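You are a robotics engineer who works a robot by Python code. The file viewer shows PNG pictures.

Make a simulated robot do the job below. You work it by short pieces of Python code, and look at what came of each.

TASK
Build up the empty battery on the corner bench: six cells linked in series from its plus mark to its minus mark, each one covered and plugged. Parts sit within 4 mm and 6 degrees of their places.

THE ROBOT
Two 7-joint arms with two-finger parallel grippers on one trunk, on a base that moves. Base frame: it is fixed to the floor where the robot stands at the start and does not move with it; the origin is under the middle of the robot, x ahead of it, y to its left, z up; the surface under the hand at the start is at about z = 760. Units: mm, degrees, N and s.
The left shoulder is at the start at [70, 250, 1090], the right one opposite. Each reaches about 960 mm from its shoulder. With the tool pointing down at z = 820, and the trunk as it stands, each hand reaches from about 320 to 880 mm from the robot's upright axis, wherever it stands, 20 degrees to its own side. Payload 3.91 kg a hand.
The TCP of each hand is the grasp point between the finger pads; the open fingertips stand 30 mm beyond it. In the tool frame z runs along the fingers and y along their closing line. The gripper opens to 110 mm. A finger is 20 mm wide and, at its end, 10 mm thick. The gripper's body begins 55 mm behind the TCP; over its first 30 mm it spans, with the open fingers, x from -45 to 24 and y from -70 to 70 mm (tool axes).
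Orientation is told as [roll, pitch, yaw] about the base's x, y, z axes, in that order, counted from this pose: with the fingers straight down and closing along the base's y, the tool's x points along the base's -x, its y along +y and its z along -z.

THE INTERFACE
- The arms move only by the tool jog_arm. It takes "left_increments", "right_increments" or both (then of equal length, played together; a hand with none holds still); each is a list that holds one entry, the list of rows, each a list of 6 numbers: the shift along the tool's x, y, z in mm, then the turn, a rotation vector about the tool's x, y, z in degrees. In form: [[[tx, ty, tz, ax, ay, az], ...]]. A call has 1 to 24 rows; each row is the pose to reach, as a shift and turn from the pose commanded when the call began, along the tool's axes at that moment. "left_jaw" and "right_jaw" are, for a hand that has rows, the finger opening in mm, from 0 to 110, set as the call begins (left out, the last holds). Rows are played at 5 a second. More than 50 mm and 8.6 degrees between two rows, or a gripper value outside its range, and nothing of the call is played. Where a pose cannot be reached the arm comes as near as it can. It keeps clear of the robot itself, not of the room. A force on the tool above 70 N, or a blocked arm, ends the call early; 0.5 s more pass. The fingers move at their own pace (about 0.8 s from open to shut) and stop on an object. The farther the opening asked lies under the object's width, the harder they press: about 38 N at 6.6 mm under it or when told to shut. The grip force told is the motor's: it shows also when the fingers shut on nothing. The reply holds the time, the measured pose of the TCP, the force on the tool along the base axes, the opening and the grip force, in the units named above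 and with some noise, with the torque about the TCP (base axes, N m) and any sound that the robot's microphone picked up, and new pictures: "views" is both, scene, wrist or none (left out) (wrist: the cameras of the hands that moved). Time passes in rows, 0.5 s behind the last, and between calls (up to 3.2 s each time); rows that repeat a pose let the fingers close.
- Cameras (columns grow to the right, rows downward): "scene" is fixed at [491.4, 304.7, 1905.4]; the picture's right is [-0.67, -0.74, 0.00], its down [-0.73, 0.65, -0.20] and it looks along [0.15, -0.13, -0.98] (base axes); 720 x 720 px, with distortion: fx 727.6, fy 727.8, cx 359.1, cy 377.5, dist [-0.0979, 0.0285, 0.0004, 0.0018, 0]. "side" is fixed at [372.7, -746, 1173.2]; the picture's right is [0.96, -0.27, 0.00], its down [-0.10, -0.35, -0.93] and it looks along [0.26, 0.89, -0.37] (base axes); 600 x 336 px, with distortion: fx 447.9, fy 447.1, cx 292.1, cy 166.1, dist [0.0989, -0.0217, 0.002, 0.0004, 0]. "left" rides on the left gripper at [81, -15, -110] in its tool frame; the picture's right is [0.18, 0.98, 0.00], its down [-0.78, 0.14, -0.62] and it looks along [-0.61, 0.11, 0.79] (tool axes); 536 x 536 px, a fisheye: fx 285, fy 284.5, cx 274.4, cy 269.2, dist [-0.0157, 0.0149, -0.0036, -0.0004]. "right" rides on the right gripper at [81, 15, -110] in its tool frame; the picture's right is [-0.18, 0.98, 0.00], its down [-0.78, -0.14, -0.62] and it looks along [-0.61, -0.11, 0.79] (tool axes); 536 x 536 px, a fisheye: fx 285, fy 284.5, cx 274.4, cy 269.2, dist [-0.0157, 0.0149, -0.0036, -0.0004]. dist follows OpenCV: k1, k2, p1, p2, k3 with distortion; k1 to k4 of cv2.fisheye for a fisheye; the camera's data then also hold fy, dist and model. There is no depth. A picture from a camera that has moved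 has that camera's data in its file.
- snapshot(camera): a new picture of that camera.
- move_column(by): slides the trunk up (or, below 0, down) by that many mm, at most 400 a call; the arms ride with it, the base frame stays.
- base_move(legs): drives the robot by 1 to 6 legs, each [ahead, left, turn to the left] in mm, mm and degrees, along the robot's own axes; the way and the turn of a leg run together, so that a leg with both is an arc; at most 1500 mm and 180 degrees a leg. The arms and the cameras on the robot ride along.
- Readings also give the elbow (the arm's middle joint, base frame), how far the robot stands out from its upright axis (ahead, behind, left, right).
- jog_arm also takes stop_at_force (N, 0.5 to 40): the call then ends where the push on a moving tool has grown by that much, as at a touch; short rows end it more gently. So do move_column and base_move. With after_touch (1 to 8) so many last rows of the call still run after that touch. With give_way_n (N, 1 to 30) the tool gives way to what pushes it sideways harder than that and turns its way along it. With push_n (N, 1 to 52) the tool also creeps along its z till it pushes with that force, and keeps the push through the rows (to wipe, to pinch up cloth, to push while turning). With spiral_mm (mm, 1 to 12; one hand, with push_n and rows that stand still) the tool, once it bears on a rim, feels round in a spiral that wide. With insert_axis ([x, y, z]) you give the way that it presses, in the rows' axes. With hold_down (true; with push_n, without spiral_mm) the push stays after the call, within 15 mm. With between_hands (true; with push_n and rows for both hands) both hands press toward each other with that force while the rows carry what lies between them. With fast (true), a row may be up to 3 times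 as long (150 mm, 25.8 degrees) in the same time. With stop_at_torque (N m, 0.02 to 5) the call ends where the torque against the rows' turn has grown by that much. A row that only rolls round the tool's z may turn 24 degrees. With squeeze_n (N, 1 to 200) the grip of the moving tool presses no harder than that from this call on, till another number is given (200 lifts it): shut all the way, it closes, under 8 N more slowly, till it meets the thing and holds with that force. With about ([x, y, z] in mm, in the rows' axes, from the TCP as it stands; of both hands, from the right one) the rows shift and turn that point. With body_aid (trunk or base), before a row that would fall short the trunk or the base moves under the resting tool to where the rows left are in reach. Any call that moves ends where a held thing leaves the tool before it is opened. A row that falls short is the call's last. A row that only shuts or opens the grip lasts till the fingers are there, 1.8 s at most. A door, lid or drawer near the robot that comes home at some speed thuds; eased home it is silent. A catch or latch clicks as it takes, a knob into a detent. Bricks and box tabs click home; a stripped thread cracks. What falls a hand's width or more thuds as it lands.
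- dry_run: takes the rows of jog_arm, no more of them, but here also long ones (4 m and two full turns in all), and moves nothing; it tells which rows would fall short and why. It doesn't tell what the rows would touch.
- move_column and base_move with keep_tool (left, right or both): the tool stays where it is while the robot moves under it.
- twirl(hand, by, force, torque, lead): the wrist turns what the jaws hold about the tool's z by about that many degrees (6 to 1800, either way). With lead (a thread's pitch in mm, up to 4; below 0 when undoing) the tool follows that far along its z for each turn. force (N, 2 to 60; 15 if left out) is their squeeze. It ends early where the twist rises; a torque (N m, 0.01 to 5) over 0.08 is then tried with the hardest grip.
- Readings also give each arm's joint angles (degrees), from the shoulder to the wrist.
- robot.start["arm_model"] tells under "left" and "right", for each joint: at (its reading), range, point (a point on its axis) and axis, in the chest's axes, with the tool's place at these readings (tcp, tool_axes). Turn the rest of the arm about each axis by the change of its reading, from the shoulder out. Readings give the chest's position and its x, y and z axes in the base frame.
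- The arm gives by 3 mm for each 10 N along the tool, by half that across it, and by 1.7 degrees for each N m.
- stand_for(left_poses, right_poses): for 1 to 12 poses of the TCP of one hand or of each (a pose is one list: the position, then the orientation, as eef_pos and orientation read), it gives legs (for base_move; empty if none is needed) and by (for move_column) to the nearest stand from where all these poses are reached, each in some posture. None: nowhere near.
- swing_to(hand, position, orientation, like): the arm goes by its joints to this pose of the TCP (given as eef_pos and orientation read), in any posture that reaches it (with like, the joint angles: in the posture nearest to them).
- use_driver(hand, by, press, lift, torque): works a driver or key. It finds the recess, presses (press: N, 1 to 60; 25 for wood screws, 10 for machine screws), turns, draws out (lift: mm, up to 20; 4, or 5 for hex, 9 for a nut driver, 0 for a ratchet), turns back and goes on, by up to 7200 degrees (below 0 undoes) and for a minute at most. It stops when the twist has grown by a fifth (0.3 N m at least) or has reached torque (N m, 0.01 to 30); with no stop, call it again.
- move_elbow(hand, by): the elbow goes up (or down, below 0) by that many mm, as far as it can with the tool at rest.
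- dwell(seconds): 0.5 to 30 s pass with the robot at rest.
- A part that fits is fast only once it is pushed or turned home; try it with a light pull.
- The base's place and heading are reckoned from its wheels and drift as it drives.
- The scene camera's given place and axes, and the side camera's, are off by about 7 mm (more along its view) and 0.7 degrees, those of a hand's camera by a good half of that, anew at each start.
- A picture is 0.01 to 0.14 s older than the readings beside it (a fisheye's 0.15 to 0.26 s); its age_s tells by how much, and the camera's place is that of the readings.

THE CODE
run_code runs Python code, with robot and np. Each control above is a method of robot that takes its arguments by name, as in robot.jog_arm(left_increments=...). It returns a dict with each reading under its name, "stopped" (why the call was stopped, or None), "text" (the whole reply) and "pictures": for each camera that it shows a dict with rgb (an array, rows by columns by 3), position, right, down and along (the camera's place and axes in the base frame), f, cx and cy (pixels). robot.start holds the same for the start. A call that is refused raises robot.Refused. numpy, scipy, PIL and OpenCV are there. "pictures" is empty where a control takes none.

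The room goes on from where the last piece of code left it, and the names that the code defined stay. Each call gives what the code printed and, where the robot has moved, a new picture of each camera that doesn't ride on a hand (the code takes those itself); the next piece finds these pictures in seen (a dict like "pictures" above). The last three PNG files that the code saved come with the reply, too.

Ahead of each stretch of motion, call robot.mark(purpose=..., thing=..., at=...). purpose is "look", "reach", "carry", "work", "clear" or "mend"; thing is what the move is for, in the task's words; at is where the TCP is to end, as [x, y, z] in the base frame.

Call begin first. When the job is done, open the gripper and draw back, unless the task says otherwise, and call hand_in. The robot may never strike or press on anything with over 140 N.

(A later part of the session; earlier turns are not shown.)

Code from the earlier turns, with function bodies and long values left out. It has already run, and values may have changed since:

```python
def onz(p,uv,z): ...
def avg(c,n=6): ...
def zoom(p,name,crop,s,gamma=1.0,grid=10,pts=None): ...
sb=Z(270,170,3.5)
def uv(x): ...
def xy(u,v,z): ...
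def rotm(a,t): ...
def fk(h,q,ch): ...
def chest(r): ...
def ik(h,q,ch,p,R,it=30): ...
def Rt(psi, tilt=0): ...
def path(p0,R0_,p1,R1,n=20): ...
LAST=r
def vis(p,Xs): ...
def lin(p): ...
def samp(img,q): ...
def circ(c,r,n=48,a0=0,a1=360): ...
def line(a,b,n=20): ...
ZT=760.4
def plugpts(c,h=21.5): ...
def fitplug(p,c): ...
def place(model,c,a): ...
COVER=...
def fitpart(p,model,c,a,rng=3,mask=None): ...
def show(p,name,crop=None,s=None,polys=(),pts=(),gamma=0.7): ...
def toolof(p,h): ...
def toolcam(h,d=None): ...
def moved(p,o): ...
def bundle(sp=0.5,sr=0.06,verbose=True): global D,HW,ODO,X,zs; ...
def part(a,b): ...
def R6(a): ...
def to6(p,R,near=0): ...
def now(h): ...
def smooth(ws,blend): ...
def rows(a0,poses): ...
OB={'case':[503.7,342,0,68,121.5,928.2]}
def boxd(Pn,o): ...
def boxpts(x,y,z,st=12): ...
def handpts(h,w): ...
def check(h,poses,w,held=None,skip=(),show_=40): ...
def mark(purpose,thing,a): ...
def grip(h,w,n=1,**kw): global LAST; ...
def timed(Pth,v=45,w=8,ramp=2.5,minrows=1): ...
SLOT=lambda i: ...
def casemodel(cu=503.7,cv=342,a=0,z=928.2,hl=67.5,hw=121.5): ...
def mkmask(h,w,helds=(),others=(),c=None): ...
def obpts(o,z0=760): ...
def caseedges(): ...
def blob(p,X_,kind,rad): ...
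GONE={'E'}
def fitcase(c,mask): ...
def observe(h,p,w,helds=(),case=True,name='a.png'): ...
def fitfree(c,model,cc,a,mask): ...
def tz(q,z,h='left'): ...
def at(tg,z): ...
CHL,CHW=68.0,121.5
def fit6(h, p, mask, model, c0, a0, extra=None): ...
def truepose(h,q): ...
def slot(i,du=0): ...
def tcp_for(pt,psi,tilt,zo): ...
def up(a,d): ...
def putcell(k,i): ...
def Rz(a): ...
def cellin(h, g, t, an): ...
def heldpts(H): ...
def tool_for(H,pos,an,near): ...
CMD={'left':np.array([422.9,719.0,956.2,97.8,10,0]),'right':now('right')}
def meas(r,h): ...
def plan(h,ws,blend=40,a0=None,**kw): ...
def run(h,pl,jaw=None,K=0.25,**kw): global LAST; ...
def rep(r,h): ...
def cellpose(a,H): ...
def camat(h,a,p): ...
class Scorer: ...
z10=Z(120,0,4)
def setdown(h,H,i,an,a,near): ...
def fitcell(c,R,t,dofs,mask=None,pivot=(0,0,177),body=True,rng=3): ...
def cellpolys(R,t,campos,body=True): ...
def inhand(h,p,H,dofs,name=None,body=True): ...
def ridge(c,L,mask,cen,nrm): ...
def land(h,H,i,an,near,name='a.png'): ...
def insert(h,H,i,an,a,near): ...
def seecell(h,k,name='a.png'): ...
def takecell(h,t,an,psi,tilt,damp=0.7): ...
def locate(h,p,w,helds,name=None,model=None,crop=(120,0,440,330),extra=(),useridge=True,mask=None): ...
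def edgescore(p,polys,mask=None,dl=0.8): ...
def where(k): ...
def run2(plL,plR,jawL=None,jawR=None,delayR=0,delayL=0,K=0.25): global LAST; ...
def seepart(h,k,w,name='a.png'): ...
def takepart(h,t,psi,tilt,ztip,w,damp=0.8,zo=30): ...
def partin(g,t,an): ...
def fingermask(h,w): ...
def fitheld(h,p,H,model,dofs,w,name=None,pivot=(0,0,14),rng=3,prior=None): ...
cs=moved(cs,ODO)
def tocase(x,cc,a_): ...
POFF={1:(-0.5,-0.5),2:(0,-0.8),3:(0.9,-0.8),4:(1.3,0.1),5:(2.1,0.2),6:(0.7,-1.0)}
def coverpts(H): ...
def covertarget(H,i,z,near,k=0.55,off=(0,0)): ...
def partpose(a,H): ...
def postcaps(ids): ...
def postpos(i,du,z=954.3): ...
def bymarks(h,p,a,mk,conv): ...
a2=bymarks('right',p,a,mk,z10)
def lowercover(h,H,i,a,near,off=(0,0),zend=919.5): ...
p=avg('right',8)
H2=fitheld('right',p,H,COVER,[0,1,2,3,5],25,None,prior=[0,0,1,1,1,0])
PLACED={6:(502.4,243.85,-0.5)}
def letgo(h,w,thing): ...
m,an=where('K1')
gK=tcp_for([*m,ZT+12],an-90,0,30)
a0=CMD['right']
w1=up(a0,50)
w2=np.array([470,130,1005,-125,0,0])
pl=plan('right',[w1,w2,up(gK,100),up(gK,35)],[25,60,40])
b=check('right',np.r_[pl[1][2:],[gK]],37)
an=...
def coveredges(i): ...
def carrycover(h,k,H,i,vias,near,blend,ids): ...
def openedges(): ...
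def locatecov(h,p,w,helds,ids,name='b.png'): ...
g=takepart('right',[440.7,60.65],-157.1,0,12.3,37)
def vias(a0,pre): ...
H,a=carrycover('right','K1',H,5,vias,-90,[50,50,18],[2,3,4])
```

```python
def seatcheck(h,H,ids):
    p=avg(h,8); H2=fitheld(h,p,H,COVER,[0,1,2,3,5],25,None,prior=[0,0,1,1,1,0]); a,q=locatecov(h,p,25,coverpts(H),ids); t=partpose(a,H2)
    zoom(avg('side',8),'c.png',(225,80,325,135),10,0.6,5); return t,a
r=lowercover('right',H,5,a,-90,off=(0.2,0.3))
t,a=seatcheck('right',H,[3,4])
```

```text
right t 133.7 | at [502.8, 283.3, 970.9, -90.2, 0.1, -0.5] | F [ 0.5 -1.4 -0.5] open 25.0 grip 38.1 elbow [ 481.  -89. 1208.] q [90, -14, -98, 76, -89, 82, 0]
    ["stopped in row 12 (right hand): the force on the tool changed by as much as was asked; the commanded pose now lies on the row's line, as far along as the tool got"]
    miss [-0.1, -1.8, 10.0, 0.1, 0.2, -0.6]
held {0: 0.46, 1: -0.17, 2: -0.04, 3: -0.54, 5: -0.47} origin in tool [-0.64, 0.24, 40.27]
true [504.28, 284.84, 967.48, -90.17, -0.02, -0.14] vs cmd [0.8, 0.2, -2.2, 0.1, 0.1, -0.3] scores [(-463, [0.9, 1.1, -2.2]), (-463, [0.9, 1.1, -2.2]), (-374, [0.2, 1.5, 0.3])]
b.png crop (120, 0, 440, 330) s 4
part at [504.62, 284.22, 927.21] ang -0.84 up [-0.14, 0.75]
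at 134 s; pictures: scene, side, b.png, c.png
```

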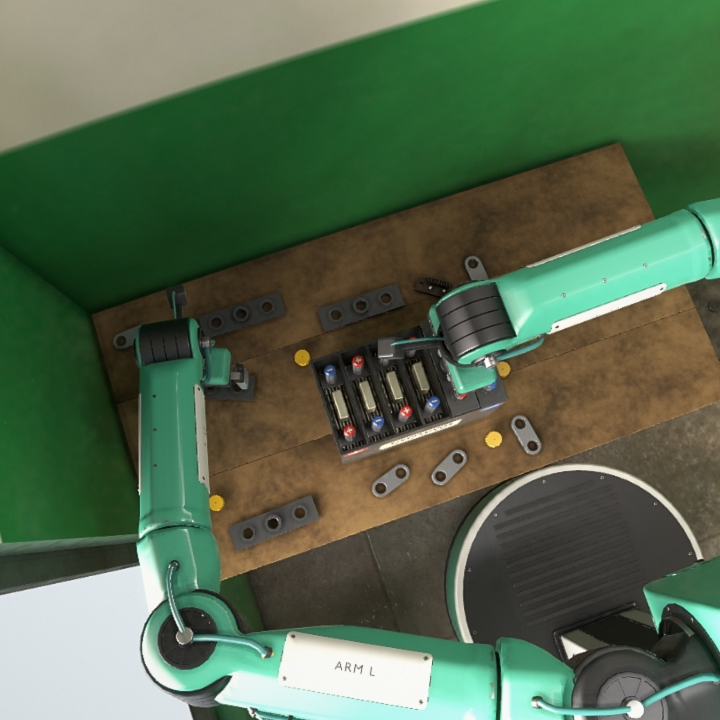

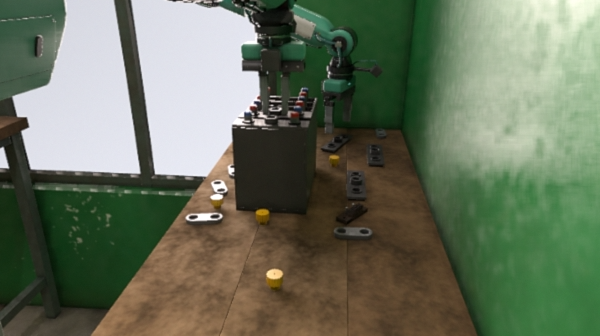

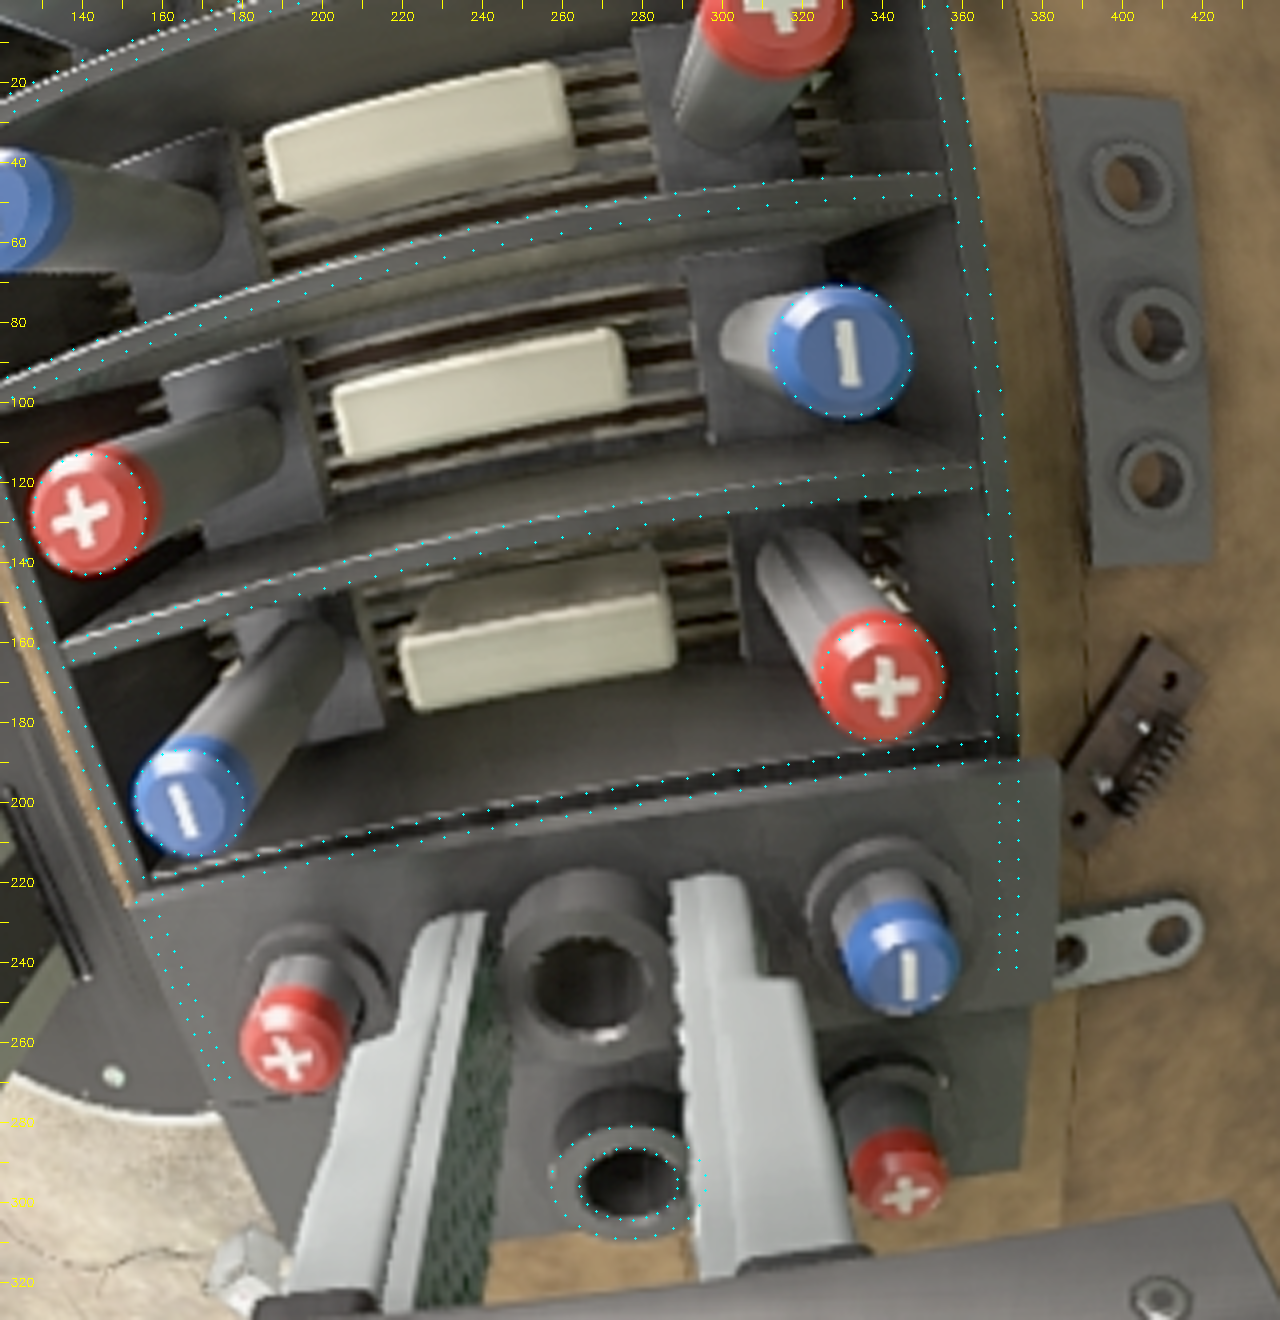

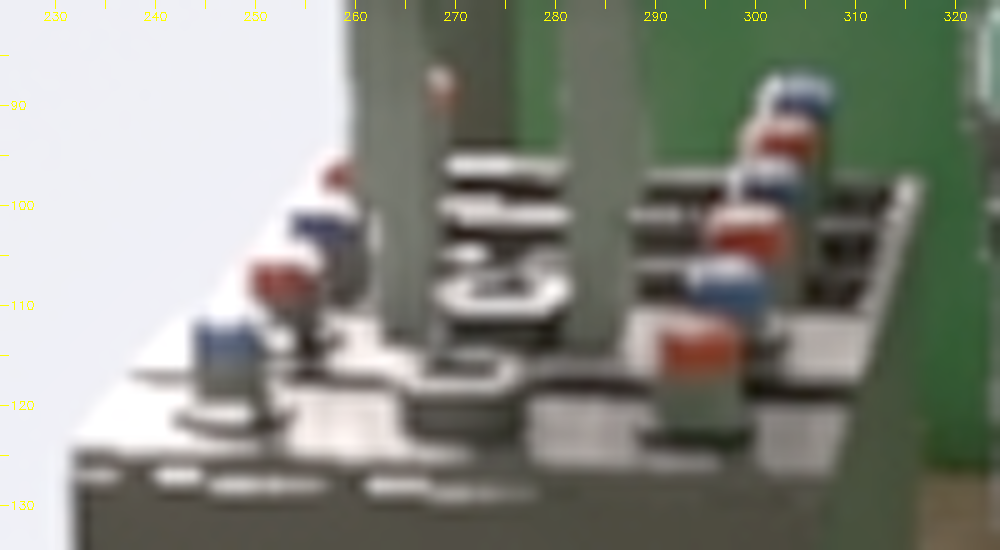

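```python
CMD['right']=a.copy(); tg=a+[-2.0,0.1,0,0.3,0,0]
mark('mend','cover',up(tg,-3.5))
r=run('right',plan('right',[up(tg,0.3),up(tg,-7)],0.3,v=1.6,ramp=1),K=0,stop_at_force=8)
t,a=seatcheck('right',H,[3,4])
```

```text
right t 135.4 | at [502.8, 281.7, 971.2, -90.2, -0.1, -0.6] | F [ 1.8 -0.4  1.1] open 25.0 grip 37.8 elbow [ 481.  -89. 1208.] q [90, -14, -98, 77, -89, 82, 1]
    ["stopped in row 6 (right hand): the force on the tool changed by as much as was asked; the commanded pose now lies on the row's line, as far along as the tool got"]
    miss [0.2, -3.2, 10.2, -0.4, -0.1, -0.5]
held {0: 0.77, 1: -0.21, 2: 0.1, 3: -0.39, 5: -0.1} origin in tool [-0.65, 0.56, 40.13]
true [502.9, 285.14, 967.61, -90.53, -0.16, -0.26] vs cmd [0.6, 0.2, -3.1, -0.7, -0.1, -0.1] scores [(-449, [0.5, 1.8, -3.1]), (-377, [0.0, 1.9, -0.1]), (-343, [1.8, -1.7, -1.1])]
b.png crop (120, 0, 440, 330) s 4
part at [503.63, 284.6, 927.48] ang -0.84 up [-0.26, 0.46]
at 135 s; pictures: scene, side, b.png, c.png
```

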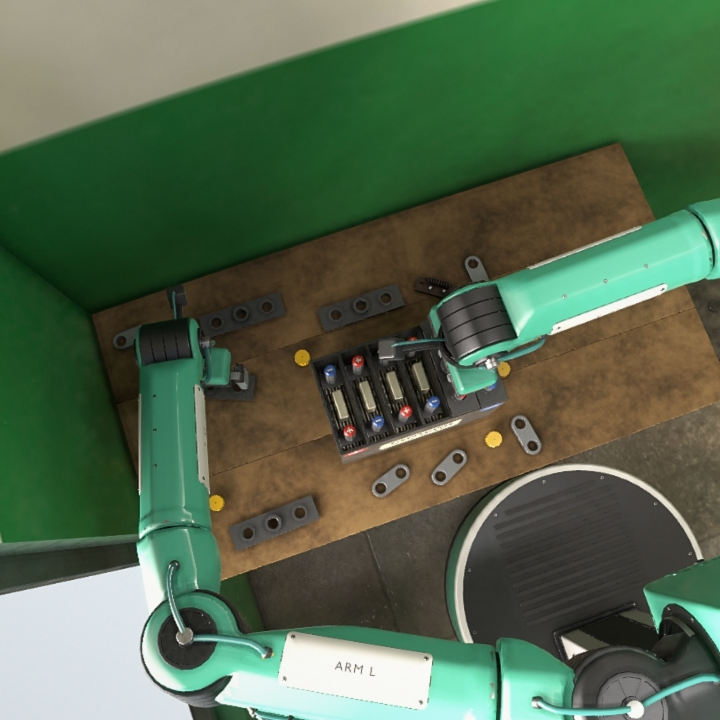

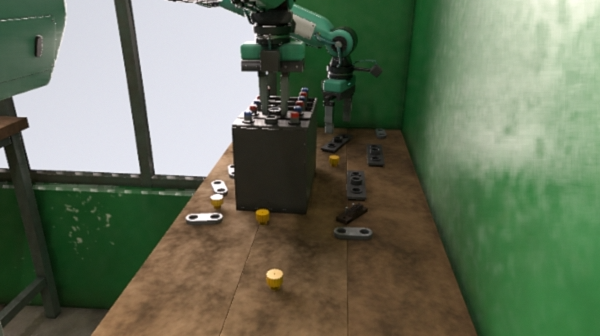

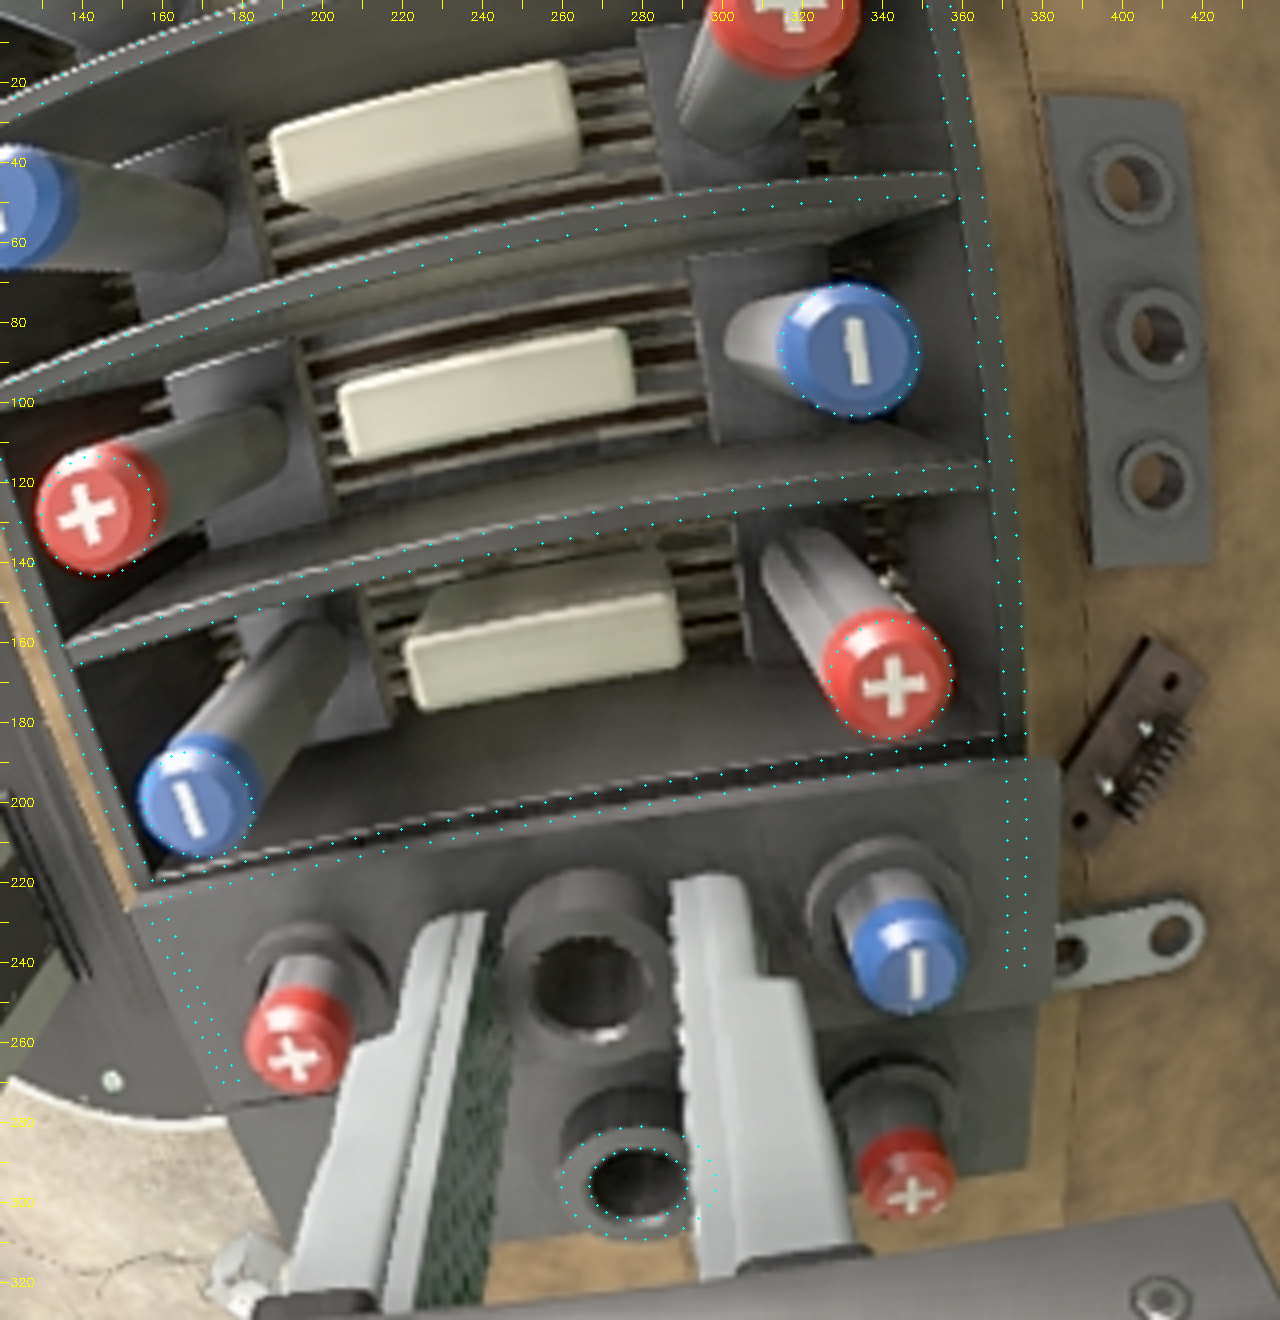

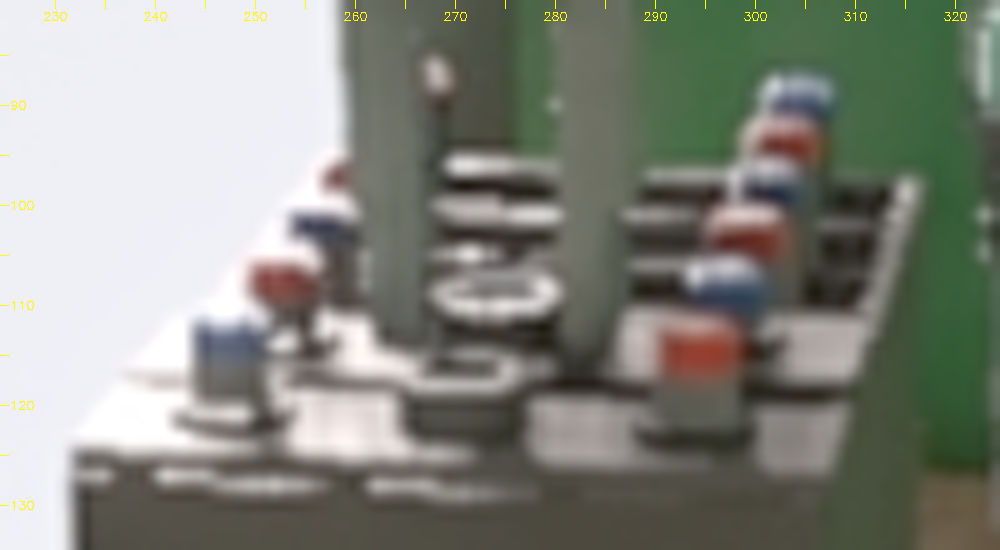

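```python
CMD['right']=a.copy(); tg=a+[-2.3,-0.2,0,0.3,0,0.2]
r=run('right',plan('right',[a+[-0.6,0,1.2,0,0,0],up(tg,1.0),up(tg,-7)],0.4,v=1.6,ramp=1),K=0,stop_at_force=12)
t,a=seatcheck('right',H,[3,4])
```

```text
right t 137.4 | at [500.4, 280.5, 966.8, -90.0, -0.2, 0.1] | F [ 7.3 -0.2  8. ] open 24.7 grip 37.5 elbow [ 479.  -90. 1205.] q [90, -14, -98, 77, -89, 82, 0]
    miss [-0.5, -4.2, 5.3, 0.2, -0.1, 0.1]
held {0: -0.04, 1: 0.02, 2: 0.29, 3: -0.29, 5: -0.13} origin in tool [-0.38, -0.25, 39.94]
true [501.76, 284.05, 963.15, -89.9, -0.46, 0.29] vs cmd [1.2, -0.9, 2.5, 0.3, -0.3, 0.4] scores [(-419, [1.4, 1.2, -0.1]), (-365, [1.5, 1.6, -2.2]), (-322, [0.6, -1.9, 1.1])]
b.png crop (120, 0, 440, 330) s 4
part at [501.3, 283.99, 923.21] ang -0.22 up [0.3, 0.06]
at 137 s; pictures: scene, side, b.png, c.png
```

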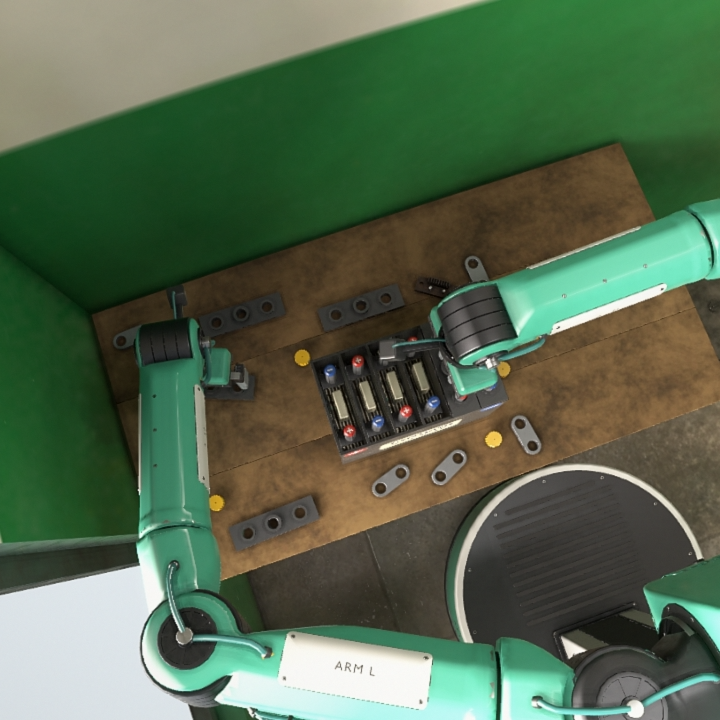

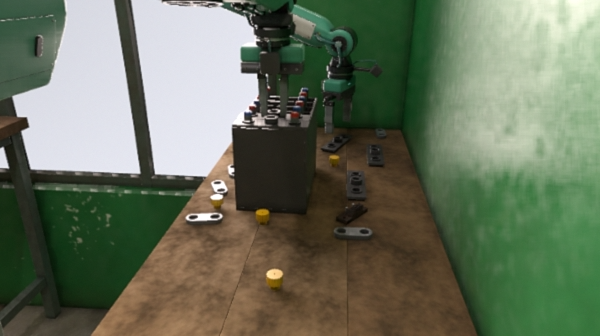

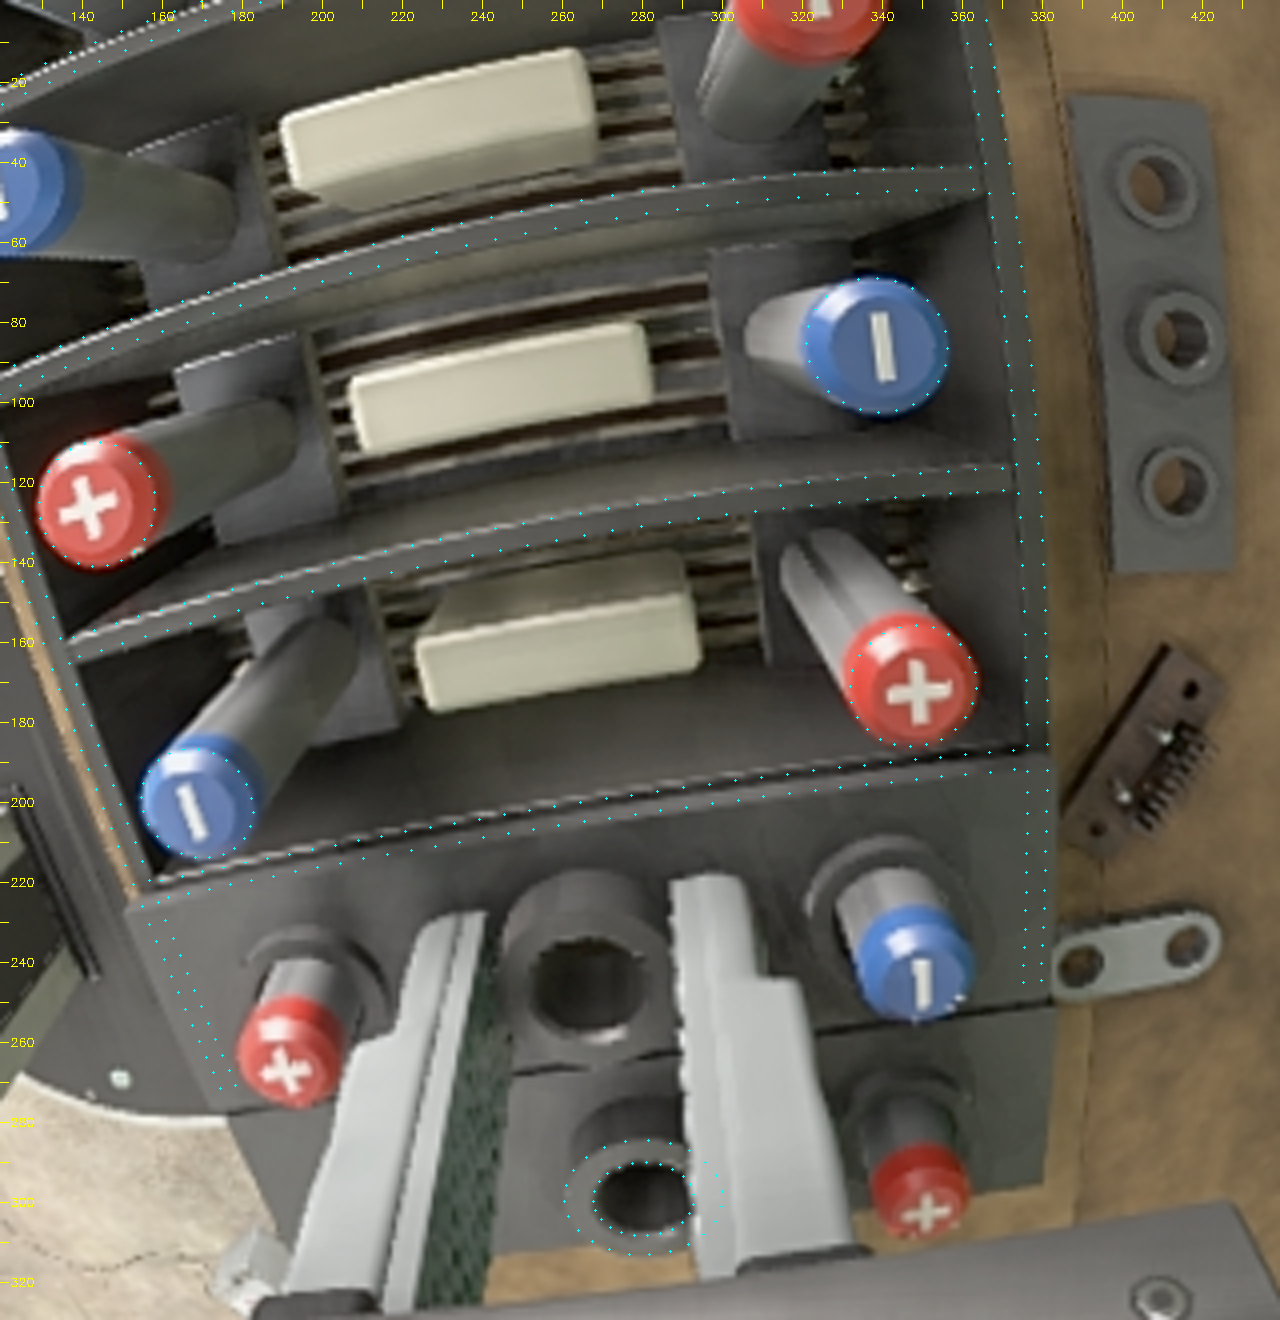

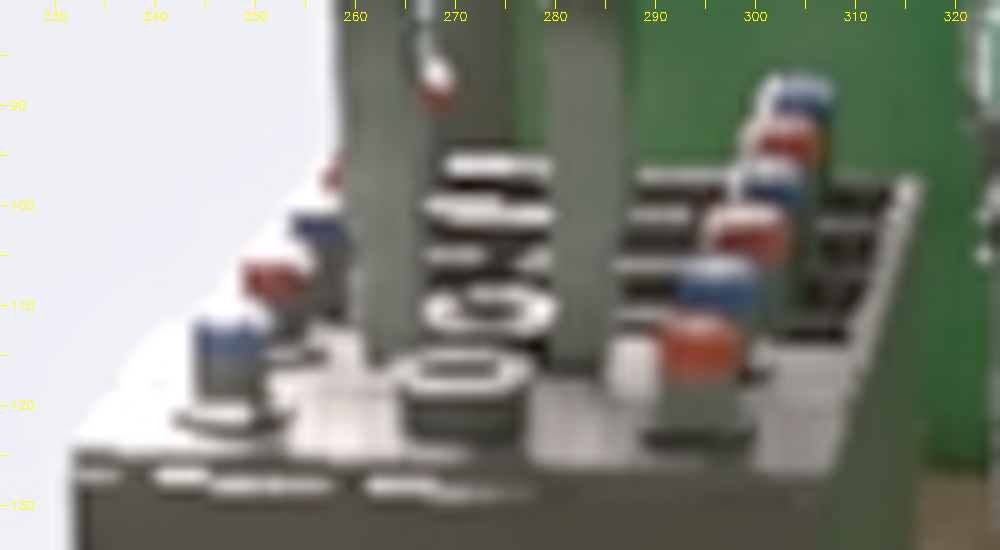

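```python
PLACED[5]=(502.0,284.0,-0.4); POFF[5]=(1.3,0.2)
mark('clear','cover',up(CMD['right'],50))
a0=CMD['right'].copy(); r=robot.jog_arm(right_increments=[rows(a0,[a0+[0.8,0,2.5,0,0,0]])],right_jaw=37); LAST=r; rep(r,'right'); CMD['right']=meas(r,'right')
m,an=where('L4'); gL4=tcp_for([*m,ZT+3],an-180,0,30)
a0=CMD['right']; w1=up(a0,50); w2=np.array([630,170,1005,-30,0,0])
pl=plan('right',[w1,w2,up(gL4,100),up(gL4,35)],[25,60,40])
b=check('right',np.r_[pl[1][2:],[gL4]],42)
if min(d for k,d in b.items() if k[1]!='table')>6:
    mark('reach','link',gL4); r=run('right',pl,42); tL4,anL4=seepart('right','L4',42,'b.png')
t,an=seepart('left','K5',110)
```

```text
right t 138.1 | at [498.7, 282.0, 965.4, -90.1, -0.1, 0.1] | F [-0.6  0.3  3. ] open 36.9 grip 0.2 elbow [ 480.  -90. 1207.] q [90, -14, -98, 77, -89, 82, 1]
right 17 rows; ik err 0.0 q end [  75.   -6. -103.   54.  -96.   71. -121.] j6 max 86 j7 -121..-9 elbow [ 477. -145. 1103.]
  near: {'fing/table': 3, 'fing/stray': 5, 'fing/Ap': 26, 'fing/Cp': 29, 'cam/case': 35}
K5 at [617.45, 625.72, 760.4] ang -110.57 free [618.16, 625.66, 762.15] map [619.4 625.6] now-cmd [-1.6, -0.1, 2.1, -0.2, 0.0, 0.1]
a.png crop (164, 145, 388, 253) s 5
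at 138 s; pictures: scene, side, a.png
```

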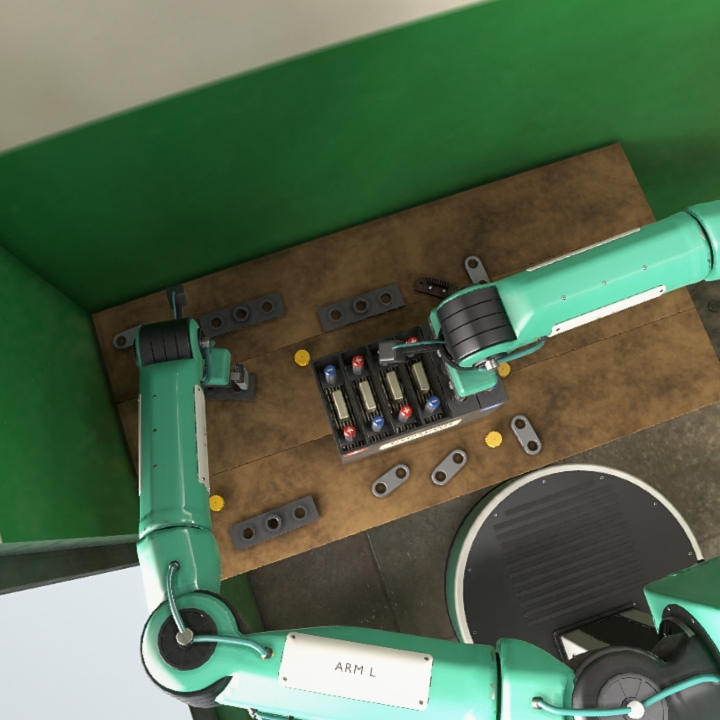

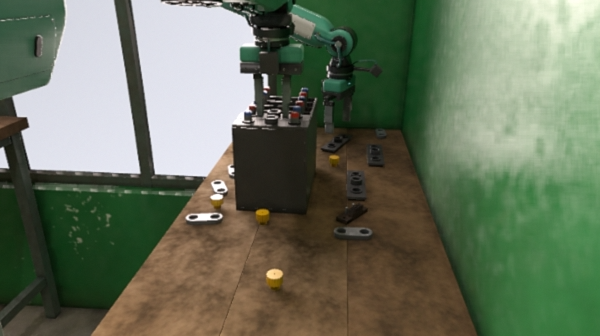

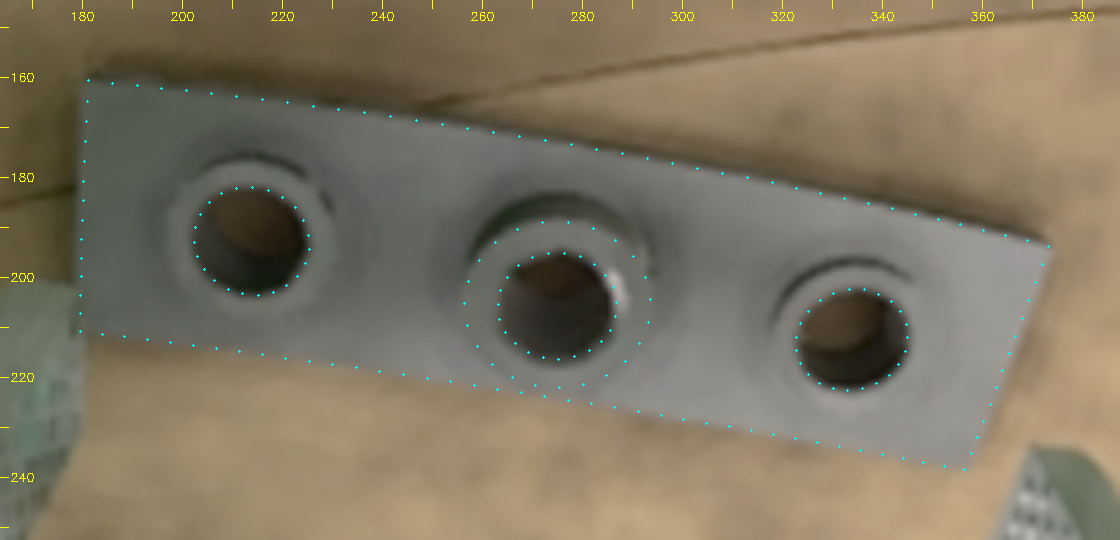

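```python
q_=uv(onz(cs,[sb(518,372),sb(668,408),sb(652,460),sb(506,420)],768)); print(q_)
c_=q_.mean(0); d_=(q_[1]-q_[0]+q_[2]-q_[3])/2
OB['stray']=[c_[0],c_[1],np.degrees(np.arctan2(d_[1],d_[0])),np.linalg.norm(d_)/2+1,13,782]; print(OB['stray'])
b=check('right',np.r_[pl[1][2:],[gL4]],42)
if min(d for k,d in b.items() if k[1]!='table')>6:
    mark('reach','link',gL4); r=run('right',pl,42); tL4,anL4=seepart('right','L4',42,'b.png')
```

```text
[[687.3 249.4 768. ]
 [648.1 188.2 768. ]
 [626.5 204.2 768. ]
 [666.8 262.7 768. ]]
[np.float64(657.1532941636813), np.float64(226.1141585578128), np.float64(-123.59252026409538), np.float64(36.91961539137808), 13, 782]
right 17 rows; ik err 0.0 q end [  75.   -6. -103.   54.  -96.   71. -121.] j6 max 86 j7 -121..-9 elbow [ 477. -145. 1103.]
  near: {'fing/table': 3, 'fing/stray': 4, 'fing/Ap': 26, 'fing/Cp': 29, 'cam/case': 35}
at 138 s; pictures: none, as the robot has not moved
```

```python
mark('reach','link',gL4); r=run('right',pl); tL4,anL4=seepart('right','L4',37,'c.png')
mark('reach','cover',[618.2,625.7,802])
g=takepart('left',[618.2,625.7],159.4,0,12.0,37)
H=partin(g,[618.2,625.7],-110.6); H=fitheld('left',avg('left',8),H,COVER,[0,1,2,5],25,None)
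def vias(a0,pre):
    w1=up(a0,100); w1[3]-=8; return [w1,np.array([575,555,pre[2]+22,120,0,0])]
H,a=carrycover('left','K5',H,4,vias,90,[50,50,18],[1,2,5,6])
```

```text
right t 142.1 | at [660.5, 154.7, 829.6, 3.0, 0.0, 0.1] | F [0.1 0.1 0.3] open 36.9 grip 0.0 elbow [ 486. -159. 1126.] q [78, -4, -102, 59, -95, 74, -119]
    miss [0.7, 0.7, 0.7, -0.3, -0.0, 0.1]
L4 at [660.43, 153.53, 760.4] ang 183.40 free [660.92, 153.44, 759.36] map [659.4 154. ] now-cmd [0.9, 0.5, 1.0, -0.1, 0.0, 0.1]
c.png crop (224, 149, 307, 268) s 10
left t 143.5 | at [618.6, 624.3, 803.1, 159.2, 0.2, 0.0] | F [1.2 0.3 0.8] open 36.3 grip 0.1 elbow [ 280.  648. 1154.] q [73, 65, -98, 72, -90, 65, -13]
    miss [-0.5, -1.1, 1.4, -0.3, 0.2, 0.0]
left t 144.1 | at [618.4, 624.7, 803.1, 159.2, 0.3, -0.1] | F [0.1 0.3 0.3] open 24.8 grip 37.8 elbow [ 280.  648. 1154.] q [73, 65, -98, 72, -90, 65, -13]
    ['left_mean force: [-0.28, 0.19, 0.19]']
held {0: -0.15, 1: -0.2, 2: -0.39, 5: 0.32} origin in tool [-0.2, -0.15, 42.39]
left 15 rows; ik err 0.0 q end [ 90.  62. -93. 123. -91.  88. -29.] j6 max 90 j7 -36..-13 elbow [ 310.  640. 1210.]
  near: {'held/Bp': 8, 'held/table': 9, 'held/Ep': 15, 'held/Cp': 15, 'fing/Bp': 21, 'fing/table': 21, 'held/Fp': 29, 'held/Dp': 29, 'fing/Cp': 30, 'fing/Ep': 30, 'elbow/left': 32, 'held/case': 35}
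left t 147.3 | at [500.7, 322.1, 1005.2, 89.2, -0.1, 0.0] | F [-0.3 -0.1 -0.1] open 24.8 grip 37.9 elbow [ 305.  637. 1212.] q [88, 62, -91, 124, -92, 88, -28]
    miss [-1.7, -2.3, 0.4, 0.0, -0.1, 0.1]
held {0: 0.18, 1: -0.0, 2: 0.25, 3: 0.32, 5: 0.08} origin in tool [-0.13, 0.03, 42.15]
a.png crop (145, 166, 407, 284) s 4
true [502.75, 322.52, 1006.53, 88.49, 0.06, -0.03] vs cmd [0.5, -0.8, 1.0, -0.7, 0.1, -0.0] scores [(-221, [1.2, 0.1, 0.9]), (-216, [-0.1, 0.2, 0.6]), (-216, [-0.1, 0.2, 0.6])]
b.png crop (120, 0, 440, 330) s 4
part at [502.7, 322.69, 964.38] ang 178.89 up [0.04, 0.26]
[502.1 324.  928.2]
at 147 s; pictures: scene, side, c.png, a.png, b.png
```

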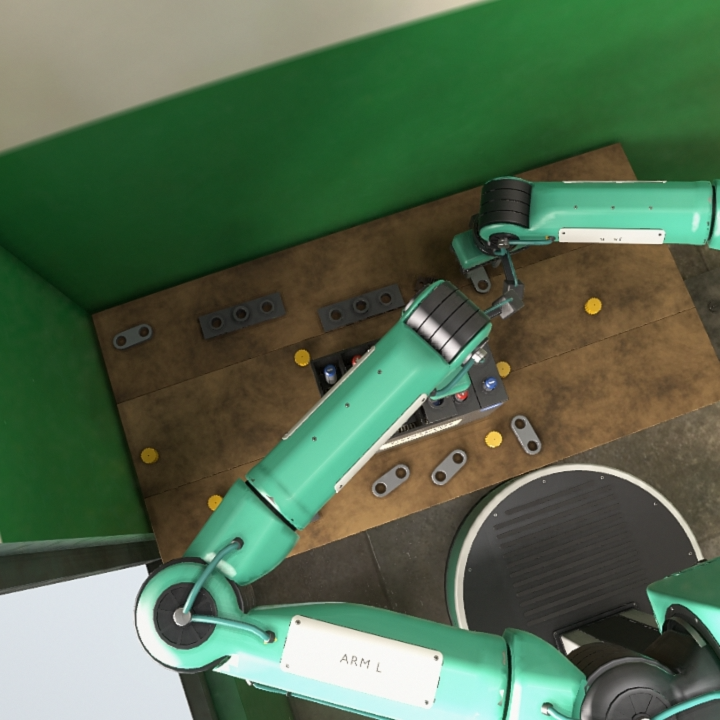

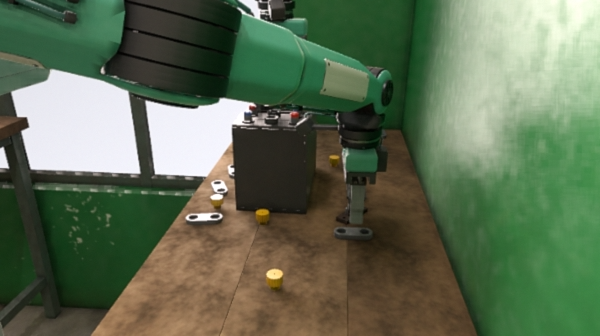

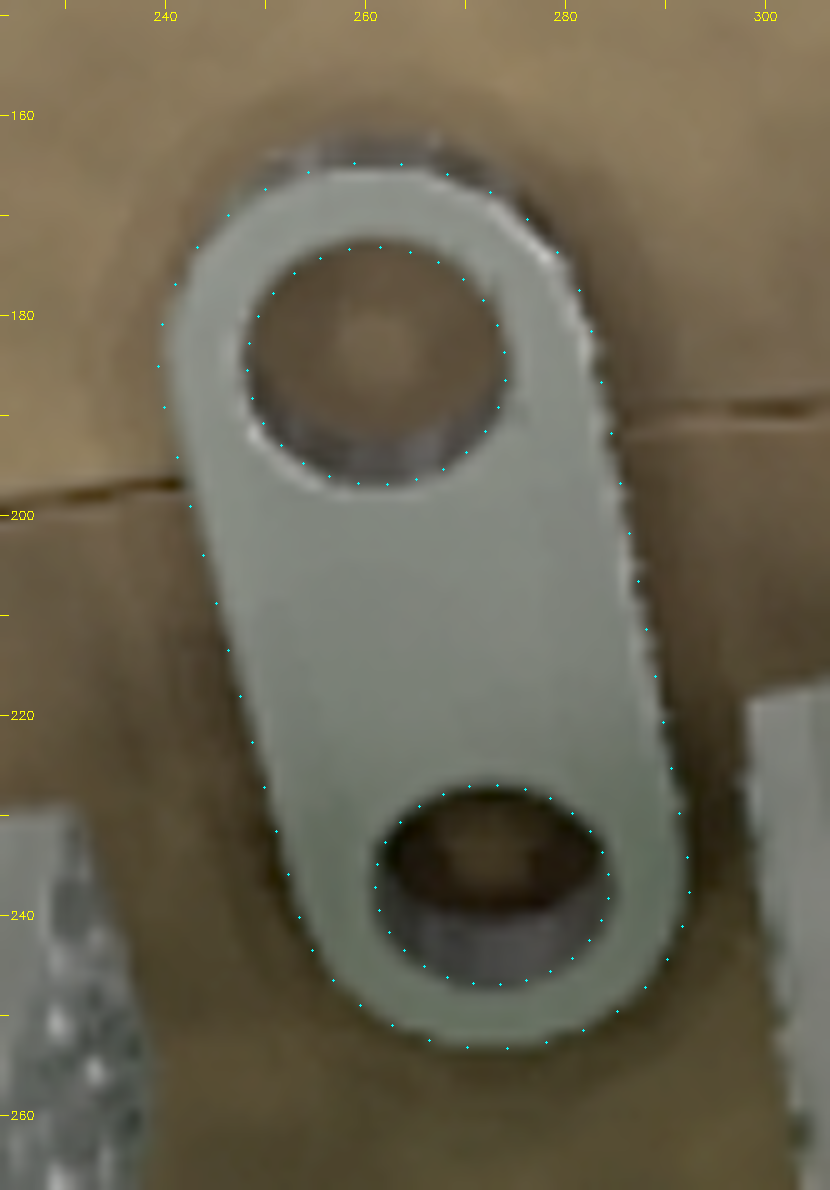

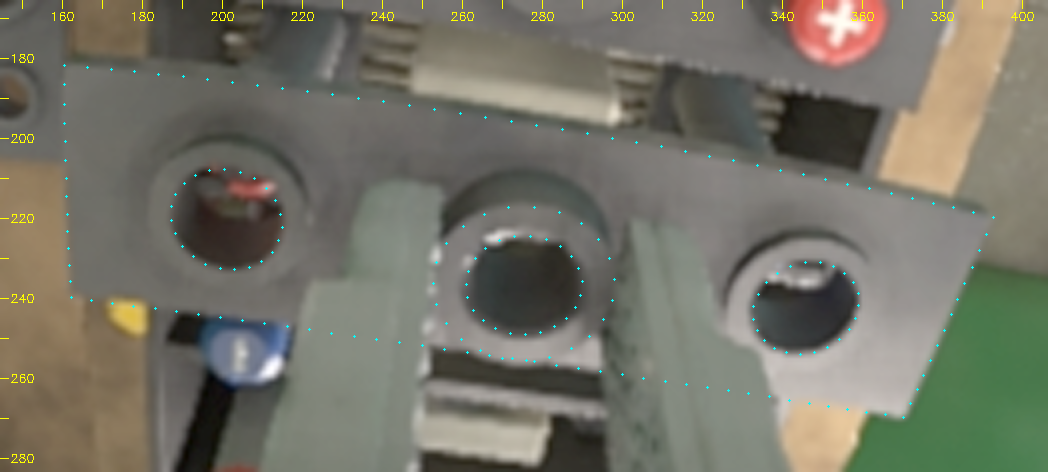

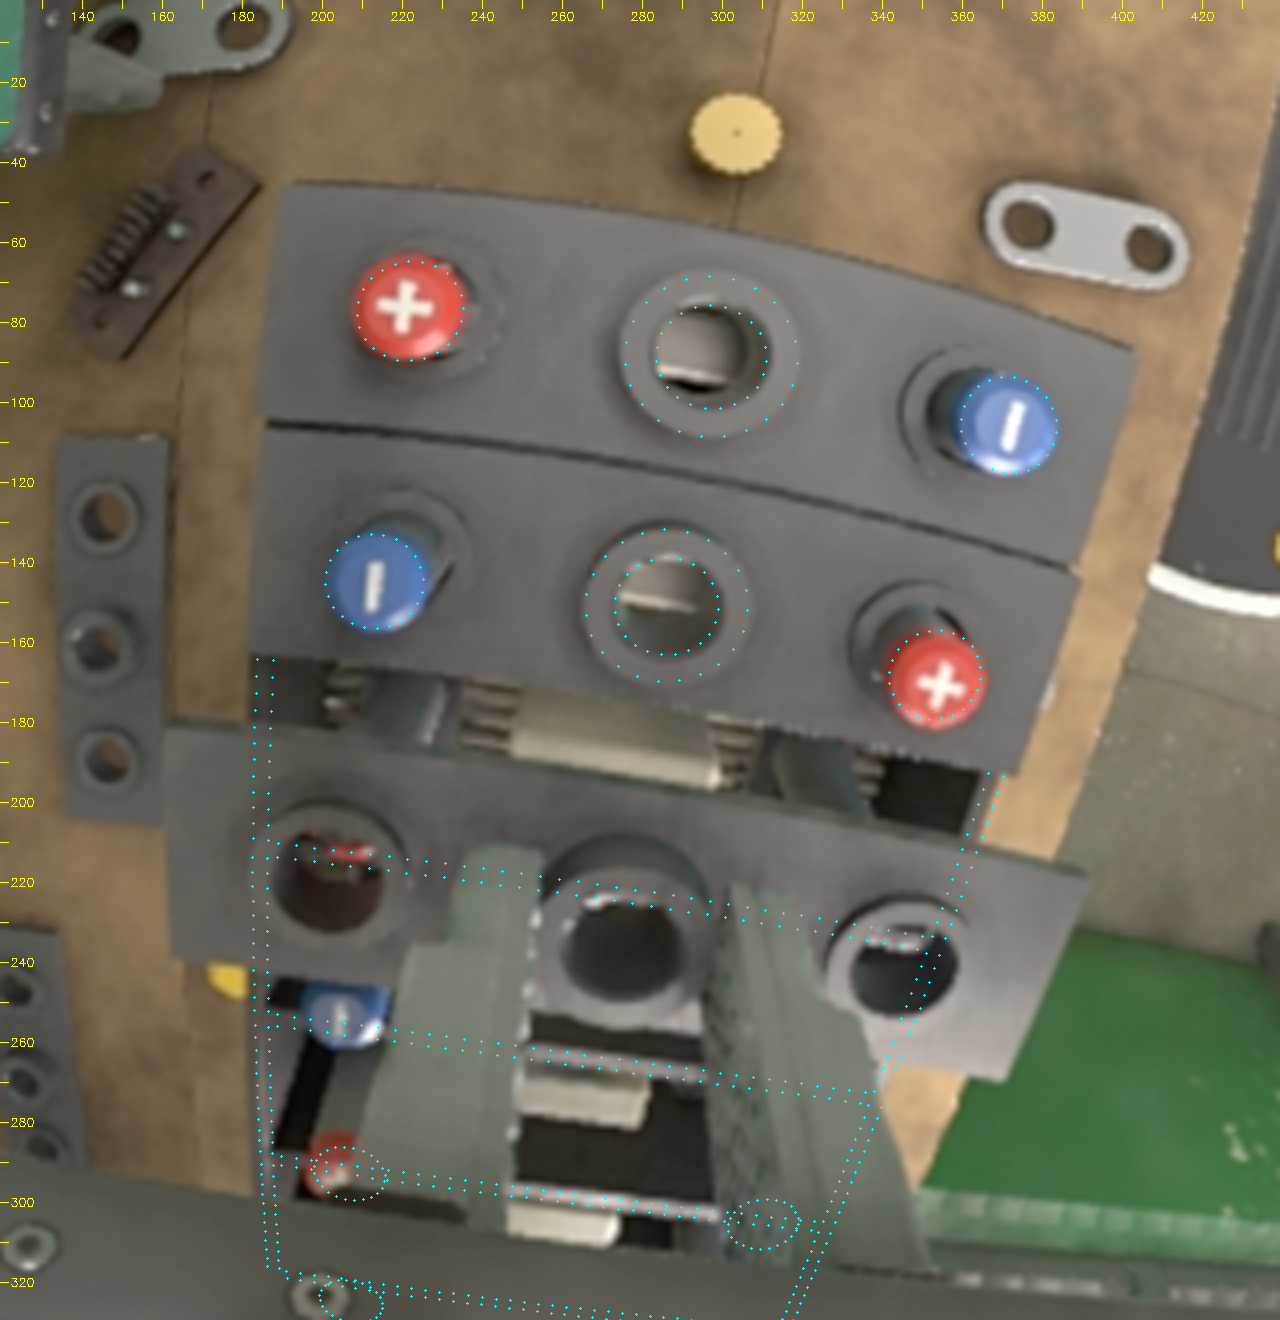

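```python
p=avg('left',10); c=camat('left',CMD['left'],p); mask=mkmask('left',25,coverpts(H),[],c)
cov6=[xy(*PLACED[6][:2],923.9)+m@Rz(PLACED[6][2]-23.3).T for m in COVER[:4]+COVER[6:]]
a2,q=locate('left',p,25,coverpts(H),'b.png',model=openedges()*2,extra=cov6+postcaps([6,3,2]),mask=mask,useridge=False); partpose(a2,H)
mk={(6,43):(404,307),(6,-43):(1014,425),(5,43):(374,586),(5,-43):(940,685),(3,43):(341,1017)}
for k,u_ in mk.items(): print(k,(uv(onz(q,z10(*u_),954.3)[0])-slot(*k))[:2].round(1))
for i in(5,6):
    m2,a_=fitpart(q,COVER[:4]+COVER[6:],xy(*PLACED[i][:2],923.9),PLACED[i][2]-23.3,2,mask); print(i,uv(m2)-slot(i),a_+23.3)
```

```text
true [501.42, 323.02, 1006.06, 89.17, 0.03, -0.06] vs cmd [-0.8, -0.3, 0.6, -0.0, 0.1, -0.1] scores [(-222, [-0.2, 0.6, 0.4]), (-222, [-0.2, 0.6, 0.4]), (-218, [0.7, 0.5, 0.8])]
b.png crop (120, 0, 440, 330) s 4
part at [501.35, 323.17, 963.91] ang 179.57 up [0.06, 0.28]
(6, 43) [ 0.5 -0.5]
(6, -43) [ 0.9 -1.3]
(5, 43) [-0.4  0.9]
(5, -43) [0.5 0.6]
(3, 43) [-0.3 -1.5]
5 [-0.9  0.8 -4.3] -0.19361286091513819
6 [ 0.7 -0.2 -4.3] -0.20090851970258683
at 147 s; pictures: b.png
```

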